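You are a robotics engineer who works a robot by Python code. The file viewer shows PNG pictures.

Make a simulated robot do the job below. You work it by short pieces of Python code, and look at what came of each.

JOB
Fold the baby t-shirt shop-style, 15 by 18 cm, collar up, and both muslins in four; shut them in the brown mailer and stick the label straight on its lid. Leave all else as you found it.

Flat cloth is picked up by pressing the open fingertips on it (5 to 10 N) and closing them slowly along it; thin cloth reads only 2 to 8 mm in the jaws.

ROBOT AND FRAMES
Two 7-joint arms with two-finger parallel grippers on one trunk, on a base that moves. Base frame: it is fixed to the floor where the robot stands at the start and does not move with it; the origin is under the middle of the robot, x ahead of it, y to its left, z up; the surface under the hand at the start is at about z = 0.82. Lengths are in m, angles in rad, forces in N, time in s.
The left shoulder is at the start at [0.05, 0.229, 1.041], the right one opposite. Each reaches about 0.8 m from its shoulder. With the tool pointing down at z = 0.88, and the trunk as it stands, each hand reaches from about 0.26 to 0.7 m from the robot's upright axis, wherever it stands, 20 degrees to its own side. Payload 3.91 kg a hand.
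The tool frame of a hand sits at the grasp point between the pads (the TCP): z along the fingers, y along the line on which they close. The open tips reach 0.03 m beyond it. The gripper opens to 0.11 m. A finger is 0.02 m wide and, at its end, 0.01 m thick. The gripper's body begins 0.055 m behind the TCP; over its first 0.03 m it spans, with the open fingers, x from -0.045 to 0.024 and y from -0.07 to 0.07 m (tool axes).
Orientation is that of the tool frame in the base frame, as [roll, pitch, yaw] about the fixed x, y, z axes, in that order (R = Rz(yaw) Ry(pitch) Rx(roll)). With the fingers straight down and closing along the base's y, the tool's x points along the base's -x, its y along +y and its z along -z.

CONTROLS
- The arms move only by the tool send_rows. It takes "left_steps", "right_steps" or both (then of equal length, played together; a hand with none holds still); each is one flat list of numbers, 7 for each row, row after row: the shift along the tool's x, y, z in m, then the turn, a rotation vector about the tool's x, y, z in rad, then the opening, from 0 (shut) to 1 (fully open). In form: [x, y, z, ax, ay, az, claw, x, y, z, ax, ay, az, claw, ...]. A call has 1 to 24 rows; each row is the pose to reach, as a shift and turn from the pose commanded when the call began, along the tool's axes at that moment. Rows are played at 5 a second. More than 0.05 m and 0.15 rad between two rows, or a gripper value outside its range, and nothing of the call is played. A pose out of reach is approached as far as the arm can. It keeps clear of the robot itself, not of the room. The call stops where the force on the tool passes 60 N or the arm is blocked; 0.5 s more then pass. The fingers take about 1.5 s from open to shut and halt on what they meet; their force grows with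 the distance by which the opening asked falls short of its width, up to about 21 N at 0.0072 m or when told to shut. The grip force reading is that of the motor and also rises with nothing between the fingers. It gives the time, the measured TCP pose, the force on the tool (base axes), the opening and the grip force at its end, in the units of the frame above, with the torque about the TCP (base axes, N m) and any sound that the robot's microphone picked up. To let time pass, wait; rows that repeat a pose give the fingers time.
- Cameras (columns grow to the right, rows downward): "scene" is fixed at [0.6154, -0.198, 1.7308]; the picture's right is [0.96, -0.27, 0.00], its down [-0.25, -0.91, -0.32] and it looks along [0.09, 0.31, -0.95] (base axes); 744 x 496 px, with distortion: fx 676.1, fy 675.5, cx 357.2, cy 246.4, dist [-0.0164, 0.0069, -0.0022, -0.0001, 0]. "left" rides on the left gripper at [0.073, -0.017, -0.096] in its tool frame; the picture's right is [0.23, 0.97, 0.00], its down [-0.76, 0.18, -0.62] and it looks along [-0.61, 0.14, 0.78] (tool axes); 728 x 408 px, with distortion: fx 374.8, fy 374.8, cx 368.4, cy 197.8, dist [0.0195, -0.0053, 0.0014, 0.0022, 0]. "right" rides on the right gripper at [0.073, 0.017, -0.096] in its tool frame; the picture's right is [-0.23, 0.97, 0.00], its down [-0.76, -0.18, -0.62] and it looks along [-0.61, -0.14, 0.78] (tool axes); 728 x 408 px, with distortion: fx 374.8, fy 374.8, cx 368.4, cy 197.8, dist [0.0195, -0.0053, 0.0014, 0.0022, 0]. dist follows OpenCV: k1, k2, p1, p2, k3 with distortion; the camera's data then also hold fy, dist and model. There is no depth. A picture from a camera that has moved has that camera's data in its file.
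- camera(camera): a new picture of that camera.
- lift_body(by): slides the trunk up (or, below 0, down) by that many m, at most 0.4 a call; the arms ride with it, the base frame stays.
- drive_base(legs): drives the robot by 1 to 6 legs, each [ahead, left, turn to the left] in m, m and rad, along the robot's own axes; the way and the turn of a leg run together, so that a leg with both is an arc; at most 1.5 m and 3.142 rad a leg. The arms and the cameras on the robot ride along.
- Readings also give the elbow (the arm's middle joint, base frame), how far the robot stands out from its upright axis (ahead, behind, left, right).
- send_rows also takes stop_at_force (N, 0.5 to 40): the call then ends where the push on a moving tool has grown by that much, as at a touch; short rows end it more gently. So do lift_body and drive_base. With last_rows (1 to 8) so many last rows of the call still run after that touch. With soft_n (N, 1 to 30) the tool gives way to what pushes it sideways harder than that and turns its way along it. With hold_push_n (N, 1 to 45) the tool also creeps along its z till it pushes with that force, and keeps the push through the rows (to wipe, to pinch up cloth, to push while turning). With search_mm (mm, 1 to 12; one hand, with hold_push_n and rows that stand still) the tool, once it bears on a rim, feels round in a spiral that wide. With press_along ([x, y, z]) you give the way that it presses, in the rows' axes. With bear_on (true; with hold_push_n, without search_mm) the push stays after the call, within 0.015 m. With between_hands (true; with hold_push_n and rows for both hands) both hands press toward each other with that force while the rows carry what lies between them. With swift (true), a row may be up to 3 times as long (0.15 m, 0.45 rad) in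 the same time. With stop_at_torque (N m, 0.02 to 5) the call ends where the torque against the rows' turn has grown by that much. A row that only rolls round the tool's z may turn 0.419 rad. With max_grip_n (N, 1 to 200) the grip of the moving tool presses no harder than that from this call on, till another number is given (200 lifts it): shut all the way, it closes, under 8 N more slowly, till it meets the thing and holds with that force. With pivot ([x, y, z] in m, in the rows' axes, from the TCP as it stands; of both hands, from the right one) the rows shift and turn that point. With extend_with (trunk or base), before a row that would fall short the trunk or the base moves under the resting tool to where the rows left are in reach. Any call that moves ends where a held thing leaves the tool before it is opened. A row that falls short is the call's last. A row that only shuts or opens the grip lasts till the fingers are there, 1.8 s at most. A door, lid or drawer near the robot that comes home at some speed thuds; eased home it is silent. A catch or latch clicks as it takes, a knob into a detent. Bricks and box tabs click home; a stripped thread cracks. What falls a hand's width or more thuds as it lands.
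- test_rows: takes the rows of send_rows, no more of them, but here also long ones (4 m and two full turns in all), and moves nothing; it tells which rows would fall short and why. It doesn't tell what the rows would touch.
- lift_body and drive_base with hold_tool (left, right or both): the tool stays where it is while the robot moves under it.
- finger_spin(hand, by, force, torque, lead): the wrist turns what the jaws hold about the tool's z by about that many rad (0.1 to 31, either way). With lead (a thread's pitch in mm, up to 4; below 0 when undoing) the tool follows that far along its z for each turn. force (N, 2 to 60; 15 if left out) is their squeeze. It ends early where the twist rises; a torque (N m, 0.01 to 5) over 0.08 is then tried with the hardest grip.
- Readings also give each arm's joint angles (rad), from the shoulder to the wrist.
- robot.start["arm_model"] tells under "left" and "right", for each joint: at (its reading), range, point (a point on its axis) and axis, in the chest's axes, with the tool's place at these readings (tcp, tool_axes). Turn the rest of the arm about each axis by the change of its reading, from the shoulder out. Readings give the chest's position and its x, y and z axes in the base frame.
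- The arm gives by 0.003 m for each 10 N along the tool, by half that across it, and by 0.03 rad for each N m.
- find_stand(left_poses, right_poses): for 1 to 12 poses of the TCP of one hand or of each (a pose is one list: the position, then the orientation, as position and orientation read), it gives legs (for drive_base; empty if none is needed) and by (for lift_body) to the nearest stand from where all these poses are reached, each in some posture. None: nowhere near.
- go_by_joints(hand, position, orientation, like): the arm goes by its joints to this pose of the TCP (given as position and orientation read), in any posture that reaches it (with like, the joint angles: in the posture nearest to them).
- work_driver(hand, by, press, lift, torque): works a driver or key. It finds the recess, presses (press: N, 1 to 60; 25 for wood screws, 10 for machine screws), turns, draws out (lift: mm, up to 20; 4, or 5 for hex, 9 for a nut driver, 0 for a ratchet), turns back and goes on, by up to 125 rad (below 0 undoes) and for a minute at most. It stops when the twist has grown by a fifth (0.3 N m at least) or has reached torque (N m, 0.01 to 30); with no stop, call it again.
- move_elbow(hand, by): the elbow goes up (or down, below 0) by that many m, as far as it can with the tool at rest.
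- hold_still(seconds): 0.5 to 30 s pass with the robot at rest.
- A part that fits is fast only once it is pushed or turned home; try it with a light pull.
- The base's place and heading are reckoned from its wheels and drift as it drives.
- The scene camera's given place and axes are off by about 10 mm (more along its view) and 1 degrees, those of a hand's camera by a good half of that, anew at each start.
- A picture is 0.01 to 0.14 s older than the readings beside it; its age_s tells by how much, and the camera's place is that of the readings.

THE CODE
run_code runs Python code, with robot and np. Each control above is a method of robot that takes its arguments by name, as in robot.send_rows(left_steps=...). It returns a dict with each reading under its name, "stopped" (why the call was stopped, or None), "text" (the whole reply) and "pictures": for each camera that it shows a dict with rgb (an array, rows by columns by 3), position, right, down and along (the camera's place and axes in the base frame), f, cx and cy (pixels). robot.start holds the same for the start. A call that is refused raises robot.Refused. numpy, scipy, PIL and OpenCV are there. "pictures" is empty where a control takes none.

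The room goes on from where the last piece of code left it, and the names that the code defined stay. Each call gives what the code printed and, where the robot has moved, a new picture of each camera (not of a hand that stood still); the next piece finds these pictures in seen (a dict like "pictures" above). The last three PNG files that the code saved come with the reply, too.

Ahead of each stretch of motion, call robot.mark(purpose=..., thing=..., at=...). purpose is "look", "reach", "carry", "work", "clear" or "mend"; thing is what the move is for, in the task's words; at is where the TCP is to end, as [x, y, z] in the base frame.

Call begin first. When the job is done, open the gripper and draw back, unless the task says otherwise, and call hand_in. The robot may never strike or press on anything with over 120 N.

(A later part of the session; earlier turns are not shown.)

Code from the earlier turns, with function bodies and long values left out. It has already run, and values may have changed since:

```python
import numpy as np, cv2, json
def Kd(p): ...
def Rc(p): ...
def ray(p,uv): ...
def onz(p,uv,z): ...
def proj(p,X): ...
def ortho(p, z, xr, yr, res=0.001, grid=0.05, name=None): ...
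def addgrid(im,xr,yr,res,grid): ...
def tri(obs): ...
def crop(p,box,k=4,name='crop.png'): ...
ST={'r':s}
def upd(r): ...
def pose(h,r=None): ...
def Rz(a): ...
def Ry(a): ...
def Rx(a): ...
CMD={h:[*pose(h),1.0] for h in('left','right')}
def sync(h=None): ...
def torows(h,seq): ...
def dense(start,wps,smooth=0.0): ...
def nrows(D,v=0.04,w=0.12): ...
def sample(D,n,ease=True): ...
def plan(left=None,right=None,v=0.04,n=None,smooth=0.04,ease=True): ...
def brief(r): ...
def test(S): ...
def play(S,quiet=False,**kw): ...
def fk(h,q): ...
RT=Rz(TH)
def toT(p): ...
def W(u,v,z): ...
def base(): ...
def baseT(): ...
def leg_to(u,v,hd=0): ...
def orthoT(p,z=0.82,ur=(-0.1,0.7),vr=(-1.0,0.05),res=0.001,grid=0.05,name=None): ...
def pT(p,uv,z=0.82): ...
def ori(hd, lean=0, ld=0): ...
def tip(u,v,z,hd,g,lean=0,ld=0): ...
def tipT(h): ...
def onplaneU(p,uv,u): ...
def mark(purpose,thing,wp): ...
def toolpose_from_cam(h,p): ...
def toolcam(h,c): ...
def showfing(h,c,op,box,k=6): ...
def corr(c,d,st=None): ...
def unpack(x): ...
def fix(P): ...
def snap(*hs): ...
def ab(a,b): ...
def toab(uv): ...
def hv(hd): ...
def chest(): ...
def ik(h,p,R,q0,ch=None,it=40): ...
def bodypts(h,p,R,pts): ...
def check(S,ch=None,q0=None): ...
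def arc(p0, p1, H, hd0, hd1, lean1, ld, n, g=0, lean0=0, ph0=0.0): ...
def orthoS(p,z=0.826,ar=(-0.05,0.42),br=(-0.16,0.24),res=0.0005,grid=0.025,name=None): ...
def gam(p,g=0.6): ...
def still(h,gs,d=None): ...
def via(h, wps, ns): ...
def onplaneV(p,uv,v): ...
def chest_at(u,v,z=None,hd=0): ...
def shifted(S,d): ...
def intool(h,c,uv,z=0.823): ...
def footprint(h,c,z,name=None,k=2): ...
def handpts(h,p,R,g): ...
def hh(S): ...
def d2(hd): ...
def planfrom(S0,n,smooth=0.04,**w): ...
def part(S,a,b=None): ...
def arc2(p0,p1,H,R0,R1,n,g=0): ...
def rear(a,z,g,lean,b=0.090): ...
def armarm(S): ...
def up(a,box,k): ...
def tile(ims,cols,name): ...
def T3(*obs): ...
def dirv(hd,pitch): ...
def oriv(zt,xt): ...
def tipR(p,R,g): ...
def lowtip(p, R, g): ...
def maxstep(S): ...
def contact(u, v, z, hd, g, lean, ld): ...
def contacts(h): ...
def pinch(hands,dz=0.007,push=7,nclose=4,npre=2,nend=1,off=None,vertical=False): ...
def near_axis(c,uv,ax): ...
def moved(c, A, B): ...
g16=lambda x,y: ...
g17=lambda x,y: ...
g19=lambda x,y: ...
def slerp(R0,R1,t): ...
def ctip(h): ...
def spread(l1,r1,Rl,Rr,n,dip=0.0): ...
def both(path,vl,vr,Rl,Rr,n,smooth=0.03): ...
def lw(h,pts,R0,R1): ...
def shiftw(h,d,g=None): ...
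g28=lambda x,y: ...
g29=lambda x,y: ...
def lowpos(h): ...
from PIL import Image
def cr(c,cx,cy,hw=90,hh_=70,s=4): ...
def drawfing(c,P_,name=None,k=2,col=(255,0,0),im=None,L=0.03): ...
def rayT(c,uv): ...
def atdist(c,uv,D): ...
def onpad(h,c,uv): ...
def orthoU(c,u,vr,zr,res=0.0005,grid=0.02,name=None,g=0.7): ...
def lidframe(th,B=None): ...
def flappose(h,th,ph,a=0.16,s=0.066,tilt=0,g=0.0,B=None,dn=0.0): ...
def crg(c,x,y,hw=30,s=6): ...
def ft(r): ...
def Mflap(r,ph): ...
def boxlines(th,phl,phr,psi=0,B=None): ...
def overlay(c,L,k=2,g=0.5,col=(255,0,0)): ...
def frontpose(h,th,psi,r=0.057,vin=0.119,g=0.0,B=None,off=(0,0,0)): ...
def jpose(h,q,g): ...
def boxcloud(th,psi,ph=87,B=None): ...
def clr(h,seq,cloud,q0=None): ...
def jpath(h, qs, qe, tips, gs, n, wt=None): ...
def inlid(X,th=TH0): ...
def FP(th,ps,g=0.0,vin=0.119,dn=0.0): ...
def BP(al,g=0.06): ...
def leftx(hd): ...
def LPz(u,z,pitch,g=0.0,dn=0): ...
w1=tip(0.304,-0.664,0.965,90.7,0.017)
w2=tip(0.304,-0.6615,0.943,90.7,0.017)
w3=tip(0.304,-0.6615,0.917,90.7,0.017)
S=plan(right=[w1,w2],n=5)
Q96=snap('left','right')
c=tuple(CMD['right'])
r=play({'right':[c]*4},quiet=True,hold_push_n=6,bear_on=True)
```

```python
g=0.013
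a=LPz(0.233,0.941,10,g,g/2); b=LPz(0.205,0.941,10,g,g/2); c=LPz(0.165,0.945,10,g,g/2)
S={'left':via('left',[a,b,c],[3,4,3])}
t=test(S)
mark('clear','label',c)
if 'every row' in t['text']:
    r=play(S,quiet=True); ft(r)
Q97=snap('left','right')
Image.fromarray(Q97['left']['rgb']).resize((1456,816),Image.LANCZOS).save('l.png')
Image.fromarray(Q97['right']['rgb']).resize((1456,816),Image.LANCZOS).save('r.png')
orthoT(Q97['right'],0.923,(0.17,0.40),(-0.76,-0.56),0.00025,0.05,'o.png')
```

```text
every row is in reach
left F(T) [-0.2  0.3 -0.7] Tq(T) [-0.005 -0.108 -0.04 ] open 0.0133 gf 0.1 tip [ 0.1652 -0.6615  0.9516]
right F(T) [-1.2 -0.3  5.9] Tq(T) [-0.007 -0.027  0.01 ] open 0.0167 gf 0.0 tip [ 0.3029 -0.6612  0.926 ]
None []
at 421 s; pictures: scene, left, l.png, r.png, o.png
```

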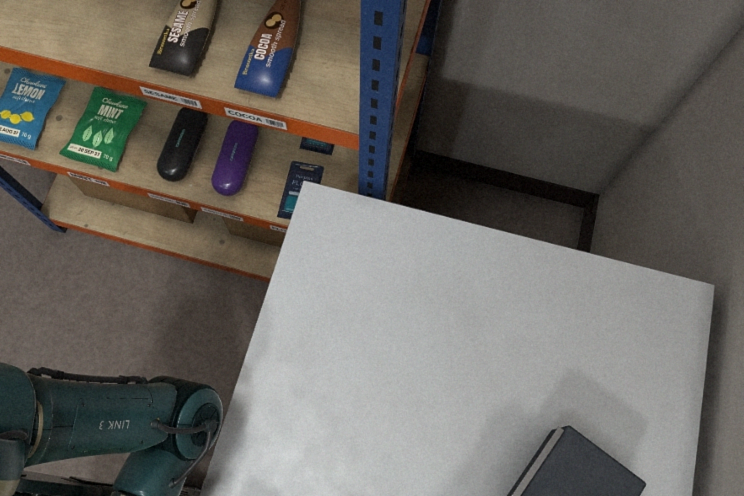

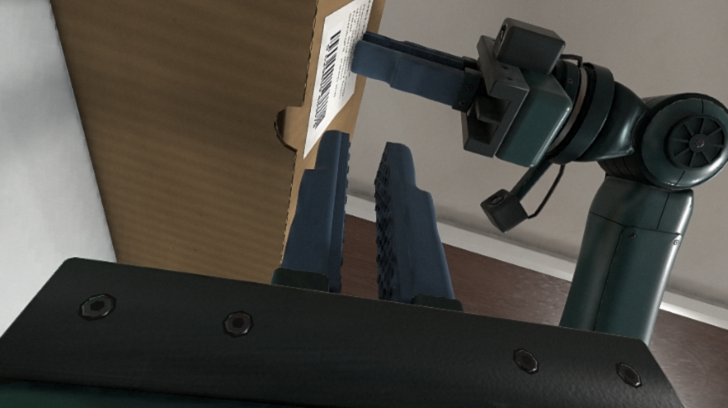

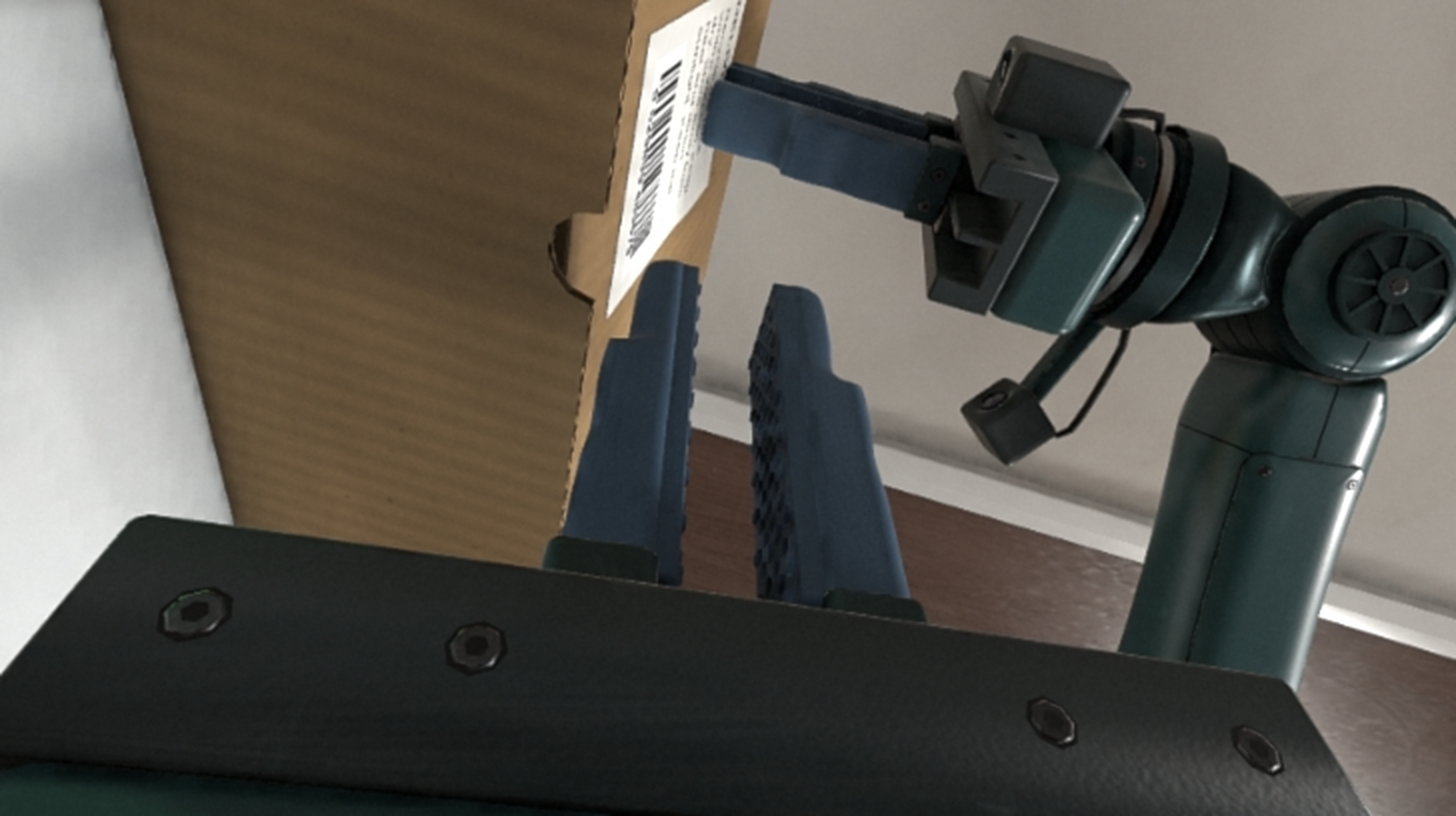

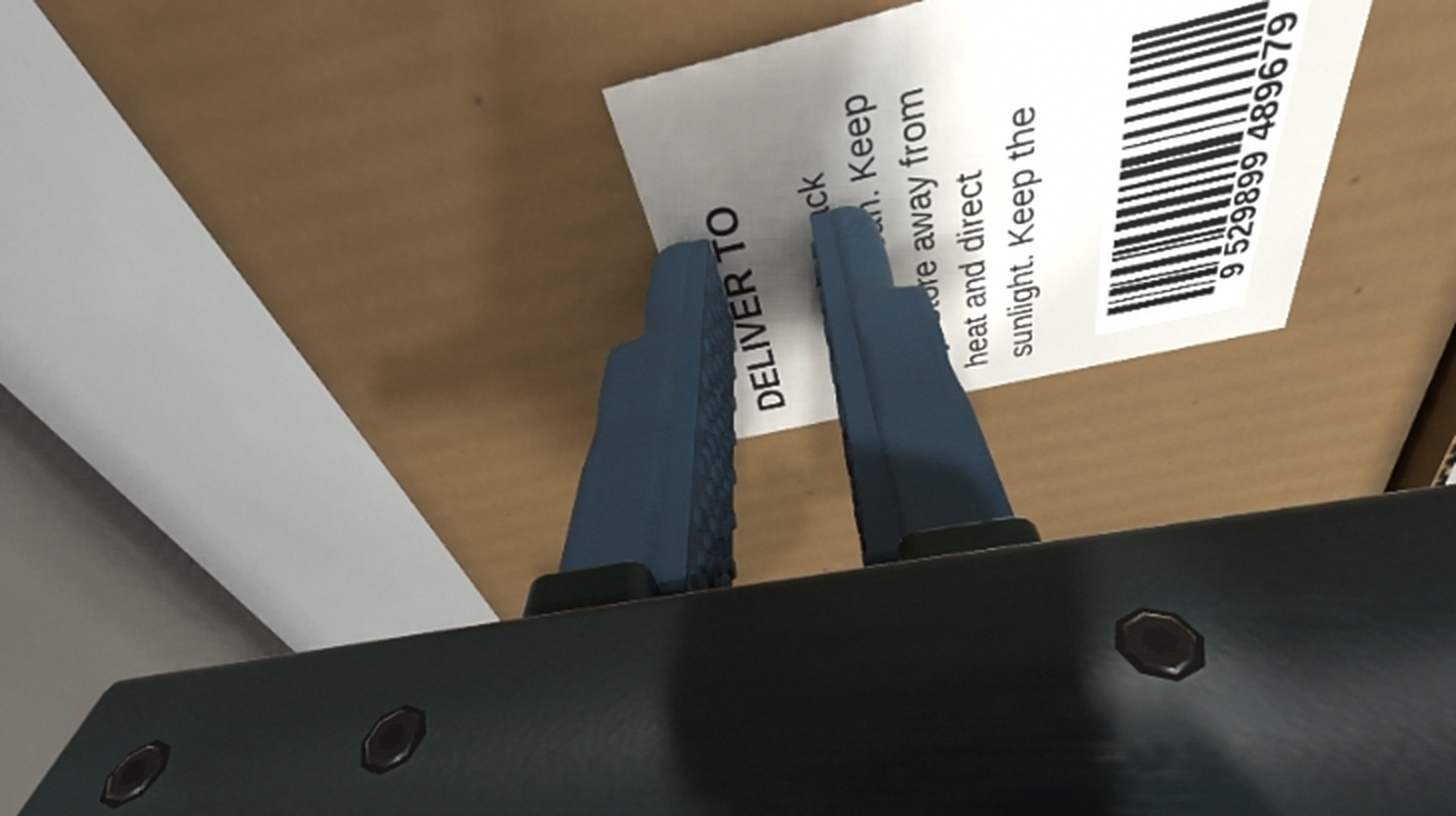

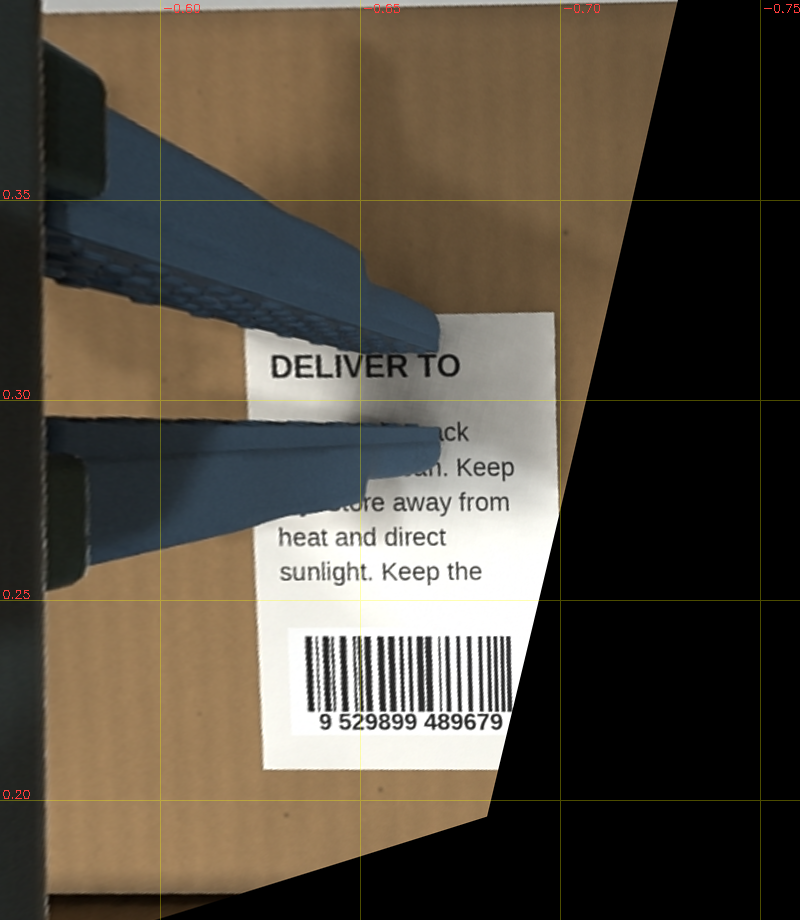

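```python
print(r['text'])
print(toT(CMD['right'][0]+0.03*CMD['right'][1][:,2]), tipT('right'))
print(RT.T@pose('right')[1]); print(RT.T@CMD['right'][1])
```

```text
t: 420.6
left_position: [0.4233, -0.4144, 0.9572]
left_orientation: [1.759, -0.003, 1.037]
left_force: [0.0, 0.3, -0.7]
left_ft_torque: [-0.06, -0.09, -0.04]
left_opening: 0.0133
left_grip_force: 0.1
left_joint angles: [0.394, 0.304, -1.536, 2.18, -0.997, -1.731, -0.274]
left_elbow: [0.4321, -0.0811, 0.924]
right_position: [0.5666, -0.5006, 0.956]
right_orientation: [3.138, 0.002, -2.105]
right_force: [-1.2, 0.4, 5.9]
right_still pressing with: 6
right_ft_torque: [-0.02, -0.02, 0.01]
right_opening: 0.0167
right_grip_force: 0.0
right_joint angles: [1.532, 0.117, -1.702, 1.255, 1.581, -1.431, -0.45]
right_elbow: [0.3091, -0.6491, 1.1882]
left joints allow a turn about the tool's z of: [2.967, -0.873]
trunk travel left (down, up): [-0.422, 0.081]
robot x, y, heading: [0.1318, -0.2555, -0.553]
stands out: [0.56, 0.3, 0.36, 0.31]
chest position: [0.1313, -0.251, 1.202]
chest axes: [[0.851, -0.5252, 0.0007], [0.5252, 0.851, 0.0], [-0.0006, 0.0003, 1.0]]
stops so far: 1
[ 0.3031 -0.6614  0.9259] [ 0.3029 -0.6612  0.926 ]
[[ 0.0103 -0.9999 -0.0036]
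 [-0.9999 -0.0103  0.002 ]
 [-0.002   0.0036 -1.    ]]
[[ 0.0083 -1.     -0.0036]
 [-1.     -0.0083  0.002 ]
 [-0.002   0.0036 -1.    ]]
at 421 s; pictures: none, as the robot has not moved
```

```python
Lend=tipR((0.13,-0.53,1.06),oriv(dirv(-10,25),leftx(-10)),0.06)
Lmid=tipR((0.14,-0.64,0.99),oriv(dirv(-1,14),leftx(-1)),0.03)
SL=plan(left=[Lmid,Lend],n=7); t=test(SL); print(maxstep(SL) if True else '')
q=ST['r']['left_joint angles']
for p,R,g in SL['left']:
    q,e,pts=ik('left',p,R,q); print(np.round(toT(pts[3]),3),np.round(q,2))
def hop(u,v,n=5):
    a=tipT('right'); 
    return plan(right=[tip(a[0],a[1],0.940,90.7,0.018),tip(u,v,0.940,90.7,0.018),tip(u,v,0.930,90.7,0.018)],n=n,smooth=0.008)
S=hop(0.294,-0.683,7); S.update(SL); hh(S); armarm(S)
for p,R,g in S['right']: print(toT(p+0.03*R[:,2]))
```

```text
left hand would fall short: row 1, 2, 3, 4, 5, 6, 7 (row 1: the arm would meet the robot's body; short by 0.004 m and 0.0 rad; the last pose is in reach with the trunk moved by -0.3 m; with extend_with the robot looks for a place from which the rows are in reach)
left maxstep 0.031 0.056
None
[-0.03  -0.369  0.924] [ 0.39  0.31 -1.54  2.25 -0.99 -1.76 -0.32]
[-0.031 -0.358  0.927] [ 0.39  0.35 -1.52  2.38 -0.96 -1.8  -0.4 ]
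[-0.031 -0.34   0.933] [ 0.4   0.41 -1.49  2.51 -0.89 -1.83 -0.47]
[-0.031 -0.312  0.946] [ 0.41  0.51 -1.43  2.51 -0.77 -1.83 -0.51]
[-0.037 -0.272  0.968] [ 0.42  0.66 -1.33  2.51 -0.61 -1.82 -0.52]
[-0.055 -0.215  1.014] [ 0.41  0.89 -1.16  2.51 -0.38 -1.77 -0.46]
[-0.083 -0.167  1.078] [ 0.38  1.16 -1.01  2.51 -0.18 -1.67 -0.34]
hand-hand min 0.078 at 0
arm-arm min 0.078 at 0
[ 0.3031 -0.6614  0.9299]
[ 0.3025 -0.6624  0.9367]
[ 0.3008 -0.6663  0.9396]
[ 0.2979 -0.6735  0.94  ]
[ 0.2955 -0.6793  0.939 ]
[ 0.294  -0.683   0.9344]
[ 0.294 -0.683  0.93 ]
at 421 s; pictures: scene
```

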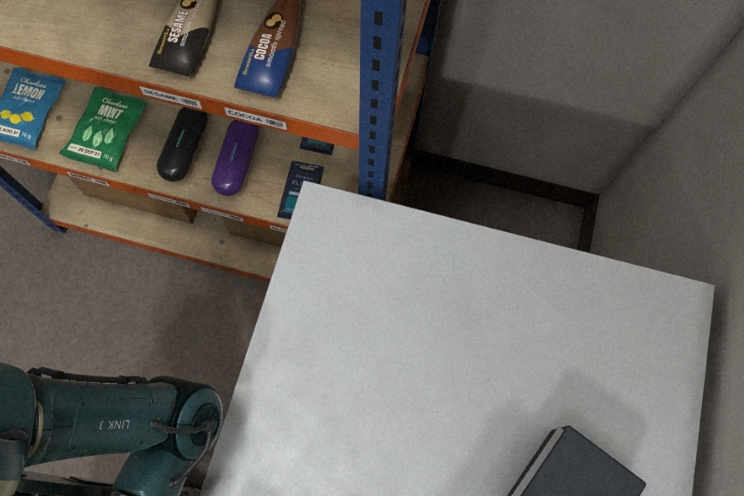

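```python
def Lp(u,v,z,hd,pit,g): return tipR((u,v,z),oriv(dirv(hd,pit),leftx(hd)),g)
opts={'a':[Lp(0.17,-0.62,0.975,-8,12,0.03),Lp(0.19,-0.50,1.04,-25,18,0.06)],
      'b':[Lp(0.17,-0.60,0.975,-8,12,0.03),Lp(0.20,-0.44,1.03,-20,15,0.06)],
      'c':[Lp(0.175,-0.60,0.98,-4,12,0.03),Lp(0.24,-0.46,1.05,-10,20,0.06)]}
for k,w in opts.items():
    SL=plan(left=w,n=7); print(k); t=test(SL); maxstep(SL)
    q=ST['r']['left_joint angles']
    for p,R,g in SL['left']:
        q,e,pts=ik('left',p,R,q)
    print(np.round(toT(pts[3]),3),np.round(q,2))
    S=hop(0.294,-0.683,7); S.update(SL); hh(S); armarm(S)
```

```text
a
left hand would fall short: row 2, 3, 4, 5, 6, 7 (row 2: the arm would meet the robot's body; short by 0.008 m and 0.017 rad; the last pose is in reach with the trunk moved by -0.3 m; with extend_with the robot looks for a place from which the rows are in reach)
left maxstep 0.033 0.098
[-0.118 -0.136  1.18 ] [ 0.7   1.52 -1.27  2.51 -0.29 -0.78 -0.04]
hand-hand min 0.068 at 1
arm-arm min 0.068 at 1
b
left hand would fall short: row 2, 3, 4, 5, 6, 7 (row 2: the arm would meet the robot's body; short by 0.004 m and 0.0 rad; the last pose is in reach with the trunk moved by 0.05 m; with extend_with the robot looks for a place from which the rows are in reach)
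left maxstep 0.041 0.091
[-0.146 -0.134  1.213] [ 0.64  1.66 -1.31  2.51 -0.63 -0.7   0.3 ]
hand-hand min 0.073 at 0
arm-arm min 0.073 at 0
c
left hand would fall short: row 4, 5, 6, 7 (row 4: joint 4 at its end (1 is at the shoulder); short by 0.036 m and 0.035 rad; the last pose is in reach with the trunk moved by 0.05 m; with extend_with the robot looks for a place from which the rows are in reach)
left maxstep 0.04 0.051
[-0.083 -0.146  1.143] [ 0.7   1.35 -1.07  2.51 -0.02 -1.08 -0.16]
hand-hand min 0.069 at 1
arm-arm min 0.069 at 1
at 421 s; pictures: scene
```

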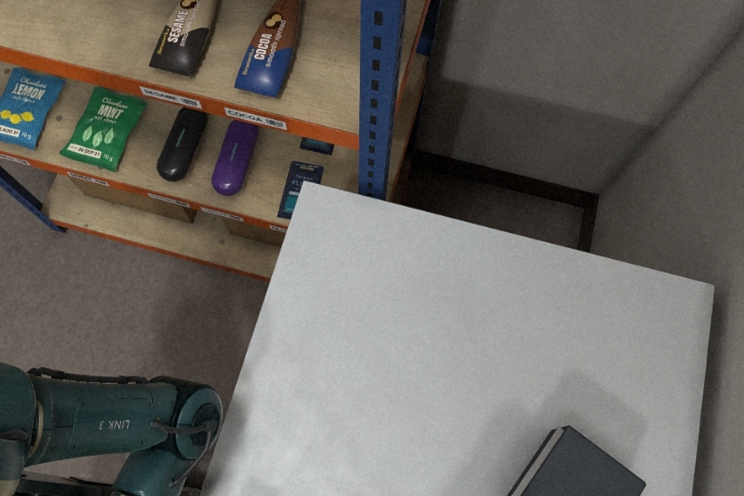

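```python
for (u,v) in [(0.294,-0.683),(0.2365,-0.685),(0.2365,-0.642),(0.294,-0.640)]:
    S=plan(right=[tip(u,v,0.935,90.7,0.018)],n=3); hh(S); armarm(S); t=test(S)
opts={'d':[Lp(0.168,-0.655,0.975,-2,22,0.03),Lp(0.19,-0.56,1.02,-15,55,0.06)],
      'e':[Lp(0.17,-0.66,0.975,-4,22,0.03),Lp(0.18,-0.60,1.02,-30,45,0.06)],
      'f':[Lp(0.175,-0.66,0.98,-2,22,0.03),Lp(0.22,-0.55,1.04,-10,60,0.06)]}
for k,w in opts.items():
    SL=plan(left=w,n=9); print(k); t=test(SL); maxstep(SL)
    q=ST['r']['left_joint angles']
    for p,R,g in SL['left']:
        q,e,pts=ik('left',p,R,q)
    print(np.round(toT(pts[3]),3),np.round(q,2))
```

```text
hand-hand min 0.074 at 2
arm-arm min 0.074 at 2
every row is in reach
hand-hand min 0.036 at 2
arm-arm min 0.036 at 2
every row is in reach
hand-hand min 0.037 at 2
arm-arm min 0.037 at 2
every row is in reach
hand-hand min 0.075 at 1
arm-arm min 0.075 at 1
every row is in reach
d
left hand would fall short: row 2, 3, 4, 5, 6, 7, 8, 9 (row 2: the arm would meet the robot's body; short by 0.011 m and 0.087 rad; another posture of the arm reaches the last pose; with extend_with the robot looks for a place from which the rows are in reach)
left maxstep 0.021 0.109
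[ 0.045 -0.299  1.006] [ 0.72  0.54 -0.72  2.5   0.65 -2.01 -0.65]
e
left hand would fall short: row 2, 3, 4, 5, 6, 7, 8, 9 (row 2: the arm would meet the robot's body; short by 0.01 m and 0.087 rad; the last pose is in reach with the trunk moved by -0.15 m; with extend_with the robot looks for a place from which the rows are in reach)
left maxstep 0.016 0.106
[ 0.018 -0.284  0.993] [ 0.61  0.59 -0.76  2.51  0.55 -1.72 -0.84]
f
left hand would fall short: row 2, 7, 8, 9 (row 2: the arm would meet the robot's body; short by 0.014 m and 0.087 rad; another posture of the arm reaches the last pose; with extend_with the robot looks for a place from which the rows are in reach)
left maxstep 0.025 0.114
[ 0.078 -0.289  1.054] [ 0.93  0.58 -0.78  2.34  0.86 -2.01 -0.53]
at 421 s; pictures: scene
```

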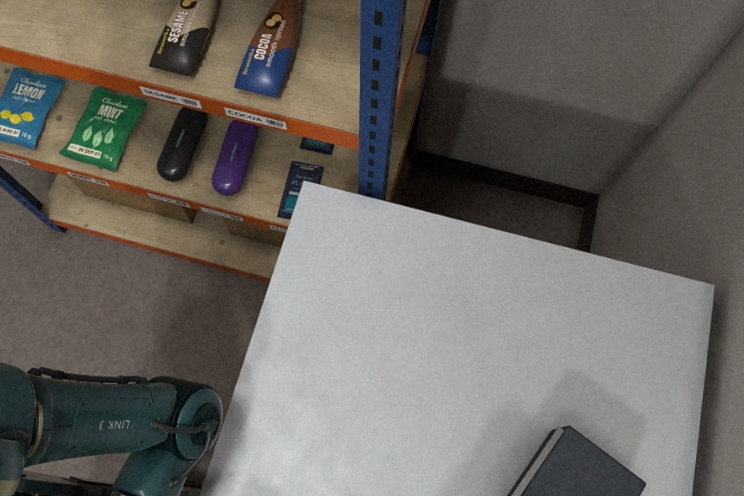

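```python
def press(u,v,n=5,F=8):
    e=tip(u,v,0.925,90.7,0.018)
    mark('work','label',e)
    r=play(hop(u,v,n),quiet=True)
    sync('right')
    c=tuple(CMD['right'])
    r=play({'right':[c]*6},quiet=True,hold_push_n=F); ft(r)
    return r
r=press(0.294,-0.683,4)
print(r['text'][-400:])
```

```text
left F(T) [-0.2  0.2 -0.5] Tq(T) [-0.012 -0.077 -0.04 ] open 0.0133 gf 0.1 tip [ 0.1651 -0.6613  0.9514]
right F(T) [-1.1 -1.5  8.2] Tq(T) [-0.034 -0.079  0.01 ] open 0.0167 gf 0.0 tip [ 0.2944 -0.6833  0.9256]
None []
, 1.56, -1.429, -0.422]
right_elbow: [0.2931, -0.6699, 1.187]
right joints allow a turn about the tool's z of: [3.316, -2.443]
trunk travel left (down, up): [-0.422, 0.081]
robot x, y, heading: [0.1318, -0.2555, -0.553]
stands out: [0.55, 0.3, 0.36, 0.34]
chest position: [0.1312, -0.2509, 1.202]
chest axes: [[0.851, -0.5252, 0.0008], [0.5252, 0.851, 0.0001], [-0.0007, 0.0003, 1.0]]
stops so far: 1
at 423 s; pictures: scene, right
```

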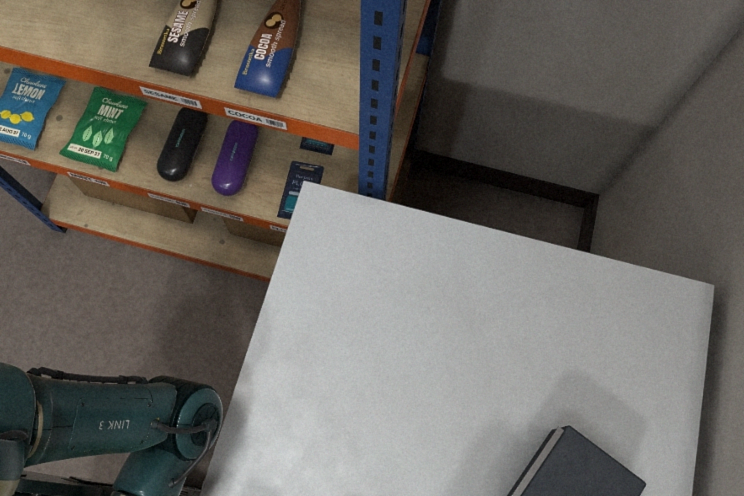

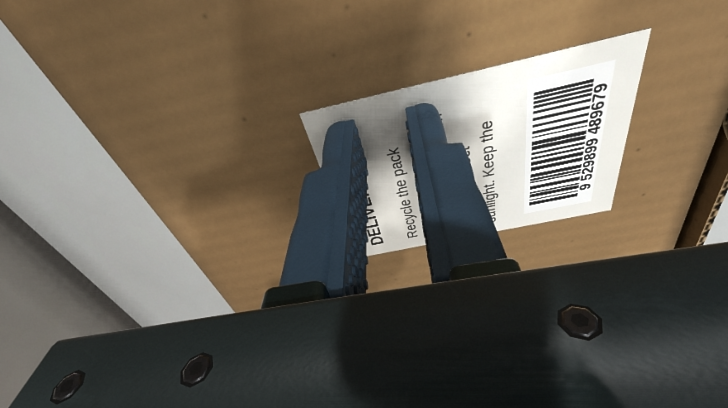

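```python
for (u,v,n) in [(0.2365,-0.685,5),(0.2365,-0.643,5),(0.294,-0.641,5)]:
    CMD['right'][0]=CMD['right'][0]-np.array([0,0,0.002])
    r=press(u,v,n)
    if r['stopped']: break
Q98=snap('left','right')
Image.fromarray(Q98['left']['rgb']).resize((1456,816),Image.LANCZOS).save('l.png')
```

```text
left F(T) [-0.5  0.2 -0.6] Tq(T) [-0.005 -0.108 -0.02 ] open 0.0133 gf 0.0 tip [ 0.1653 -0.6615  0.9514]
right F(T) [-1.8 -2.   8.4] Tq(T) [ 0.019 -0.07   0.   ] open 0.0164 gf 0.1 tip [ 0.236  -0.6852  0.9232]
None []
left F(T) [-0.3  0.2 -0.6] Tq(T) [-0.007 -0.086 -0.03 ] open 0.0133 gf 0.0 tip [ 0.1654 -0.6615  0.9514]
right F(T) [-1.  -1.3  6.9] Tq(T) [-0.034 -0.079 -0.01 ] open 0.0167 gf 0.0 tip [ 0.2362 -0.6434  0.9235]
None []
left F(T) [-0.3  0.4 -0.7] Tq(T) [-0.013 -0.113 -0.06 ] open 0.0133 gf 0.1 tip [ 0.1655 -0.6614  0.9514]
right F(T) [ 0.7 -0.9  7.9] Tq(T) [-0.032 -0.101  0.02 ] open 0.017 gf 0.3 tip [ 0.2945 -0.6405  0.9259]
None []
at 432 s; pictures: scene, right, l.png
```

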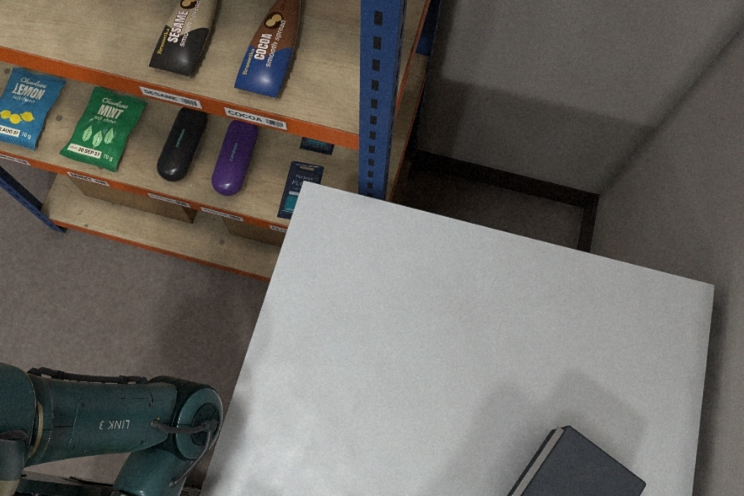

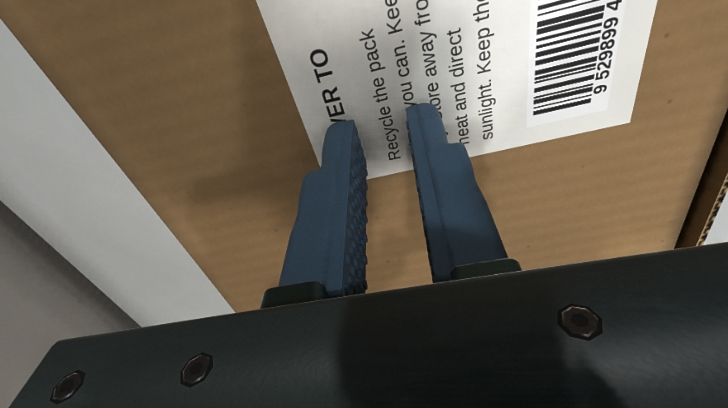

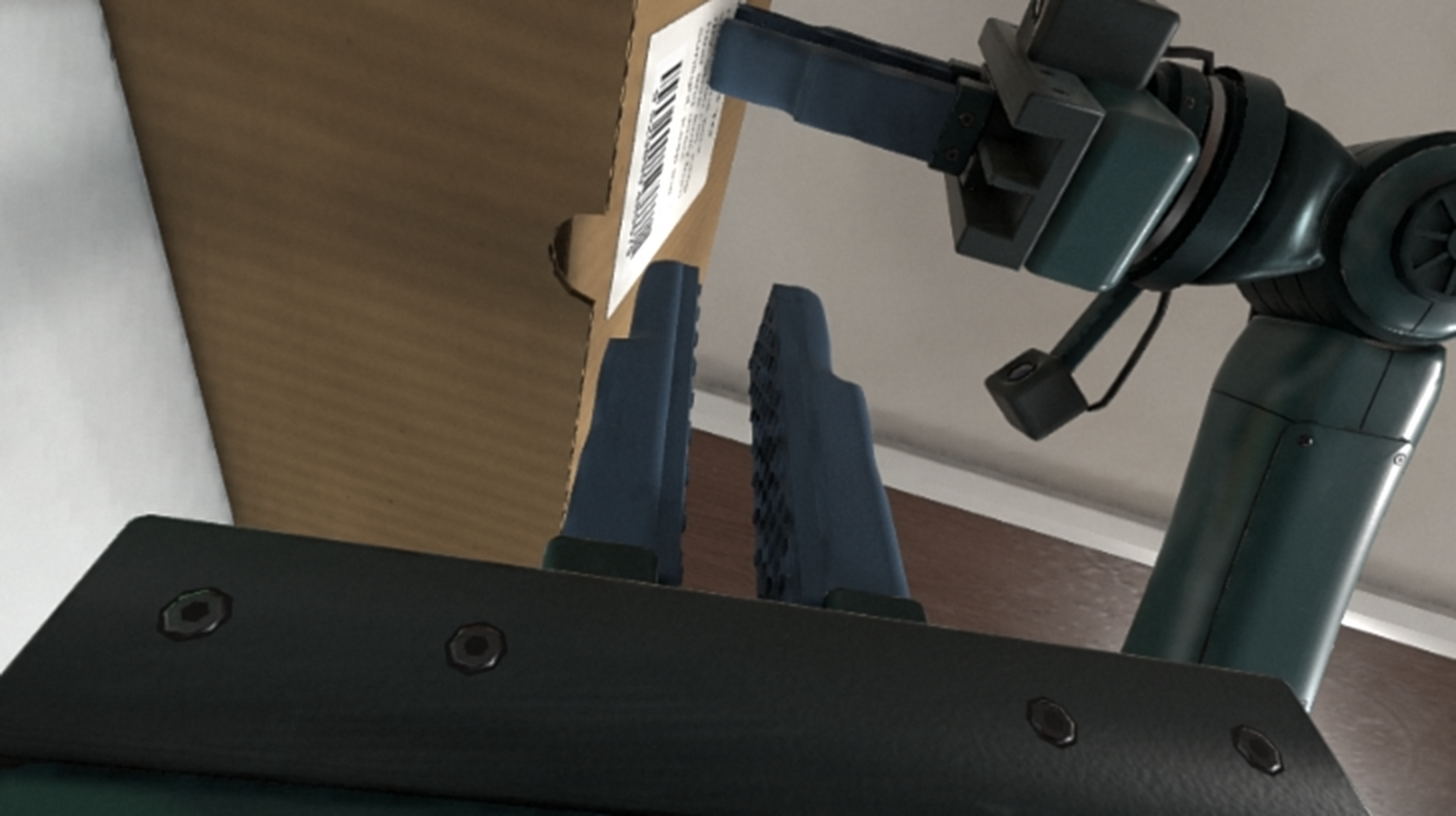

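```python
def hop2(u,v,zc,n,g0,g1):
    a=tipT('right')
    return plan(right=[tip(a[0],a[1],0.939,90.7,g0),tip(u,v,0.939,90.7,g1),tip(u,v,zc+0.004,90.7,g1)],n=n,smooth=0.008)
S=plan(right=[tip(0.217,-0.664,0.922,90.7,0.0)],n=2); hh(S); armarm(S); t=test(S)
for (u,v,zc,n,g0) in [(0.273,-0.662,0.9255,5,0.014),(0.217,-0.664,0.9235,5,0.0)]:
    CMD['right'][0]=CMD['right'][0]-np.array([0,0,0.002])
    mark('work','label',tip(u,v,zc,90.7,0))
    r=play(hop2(u,v,zc,n,g0,0.0),quiet=True)
    if r['stopped']: ft(r); break
    sync('right'); c=tuple(CMD['right'])
    r=play({'right':[c]*6},quiet=True,hold_push_n=8); ft(r)
    if r['stopped']: break
Q99=snap('left','right')
Image.fromarray(Q99['left']['rgb']).resize((1456,816),Image.LANCZOS).save('l.png')
```

```text
hand-hand min 0.014 at 1
arm-arm min 0.014 at 1
every row is in reach
left F(T) [-0.3  0.3 -0.6] Tq(T) [ 0.004 -0.103 -0.05 ] open 0.0133 gf 0.1 tip [ 0.1654 -0.6615  0.9514]
right F(T) [ 1.  -1.3  7.6] Tq(T) [ 0.    -0.058  0.   ] open 0.0 gf 6.4 tip [ 0.2734 -0.6627  0.9246]
None []
left F(T) [-0.4  0.2 -0.7] Tq(T) [-0.022 -0.118 -0.05 ] open 0.0133 gf 0.1 tip [ 0.1653 -0.6615  0.9514]
right F(T) [-0.3 -1.7  7.2] Tq(T) [ 0.019 -0.012  0.01 ] open 0.0 gf 6.0 tip [ 0.2156 -0.6638  0.9223]
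None []
at 437 s; pictures: scene, right, l.png
```

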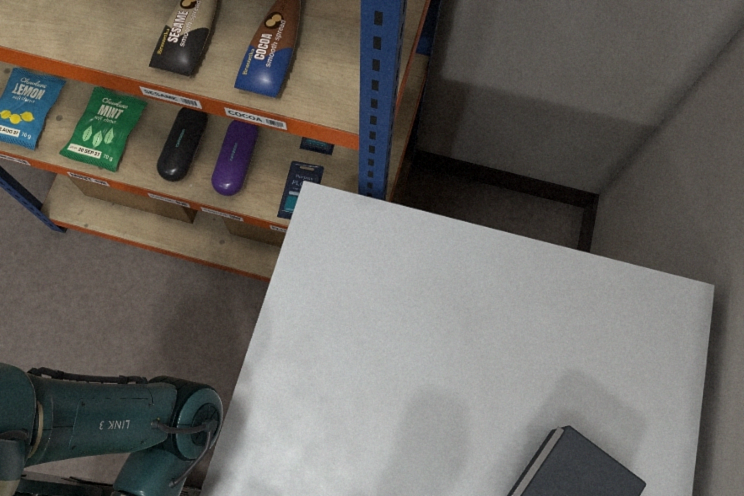

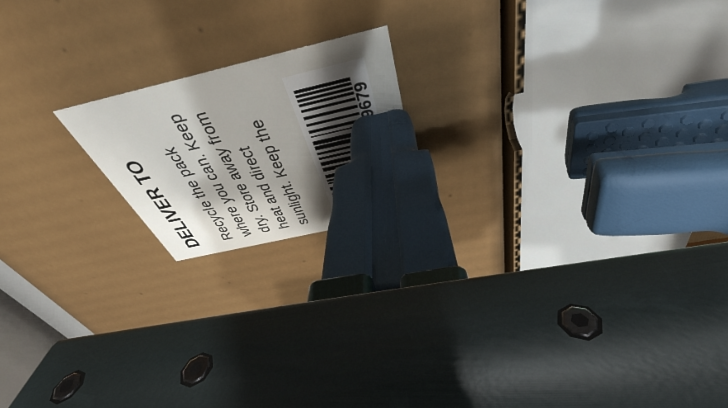

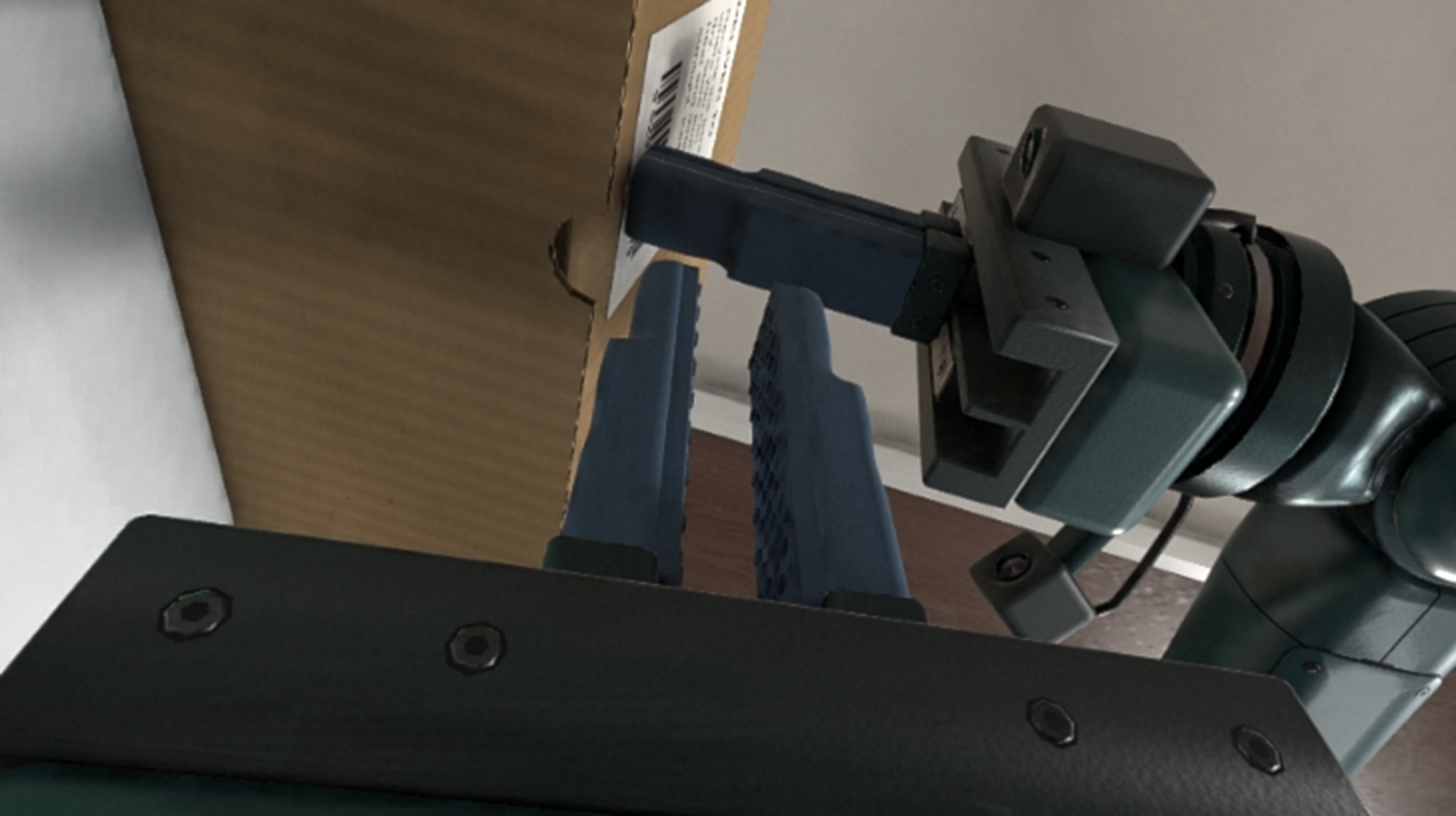

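```python
CMD['right'][0]=CMD['right'][0]-np.array([0,0,0.002])
e=tip(0.28,-0.75,1.12,90.7,0.11)
S=plan(right=[tip(0.222,-0.666,0.955,90.7,0.0),tip(0.26,-0.70,1.02,90.7,0.04),e],n=9,smooth=0.03); hh(S); armarm(S); maxstep(S); t=test(S)
if 'every row' in t['text']:
    mark('clear','label',e)
    r=play(S,quiet=True); ft(r)
    Q100=snap('left','right')
    Image.fromarray(Q100['left']['rgb']).resize((1456,816),Image.LANCZOS).save('l.png')
    Image.fromarray(Q100['right']['rgb']).resize((1456,816),Image.LANCZOS).save('r.png')
    orthoT(Q100['right'],0.924,(0.12,0.46),(-0.86,-0.46),0.0004,0.05,'o.png')
```

```text
hand-hand min 0.026 at 0
arm-arm min 0.026 at 0
right maxstep 0.03 0.003
every row is in reach
left F(T) [-0.2  0.2 -0.6] Tq(T) [-0.01 -0.1  -0.04] open 0.0133 gf 0.1 tip [ 0.1657 -0.6614  0.9514]
right F(T) [-0.1 -0.4  0. ] Tq(T) [0.058 0.    0.01 ] open 0.11 gf 0.1 tip [ 0.2806 -0.7511  1.1186]
None []
at 439 s; pictures: scene, right, l.png, r.png, o.png
```

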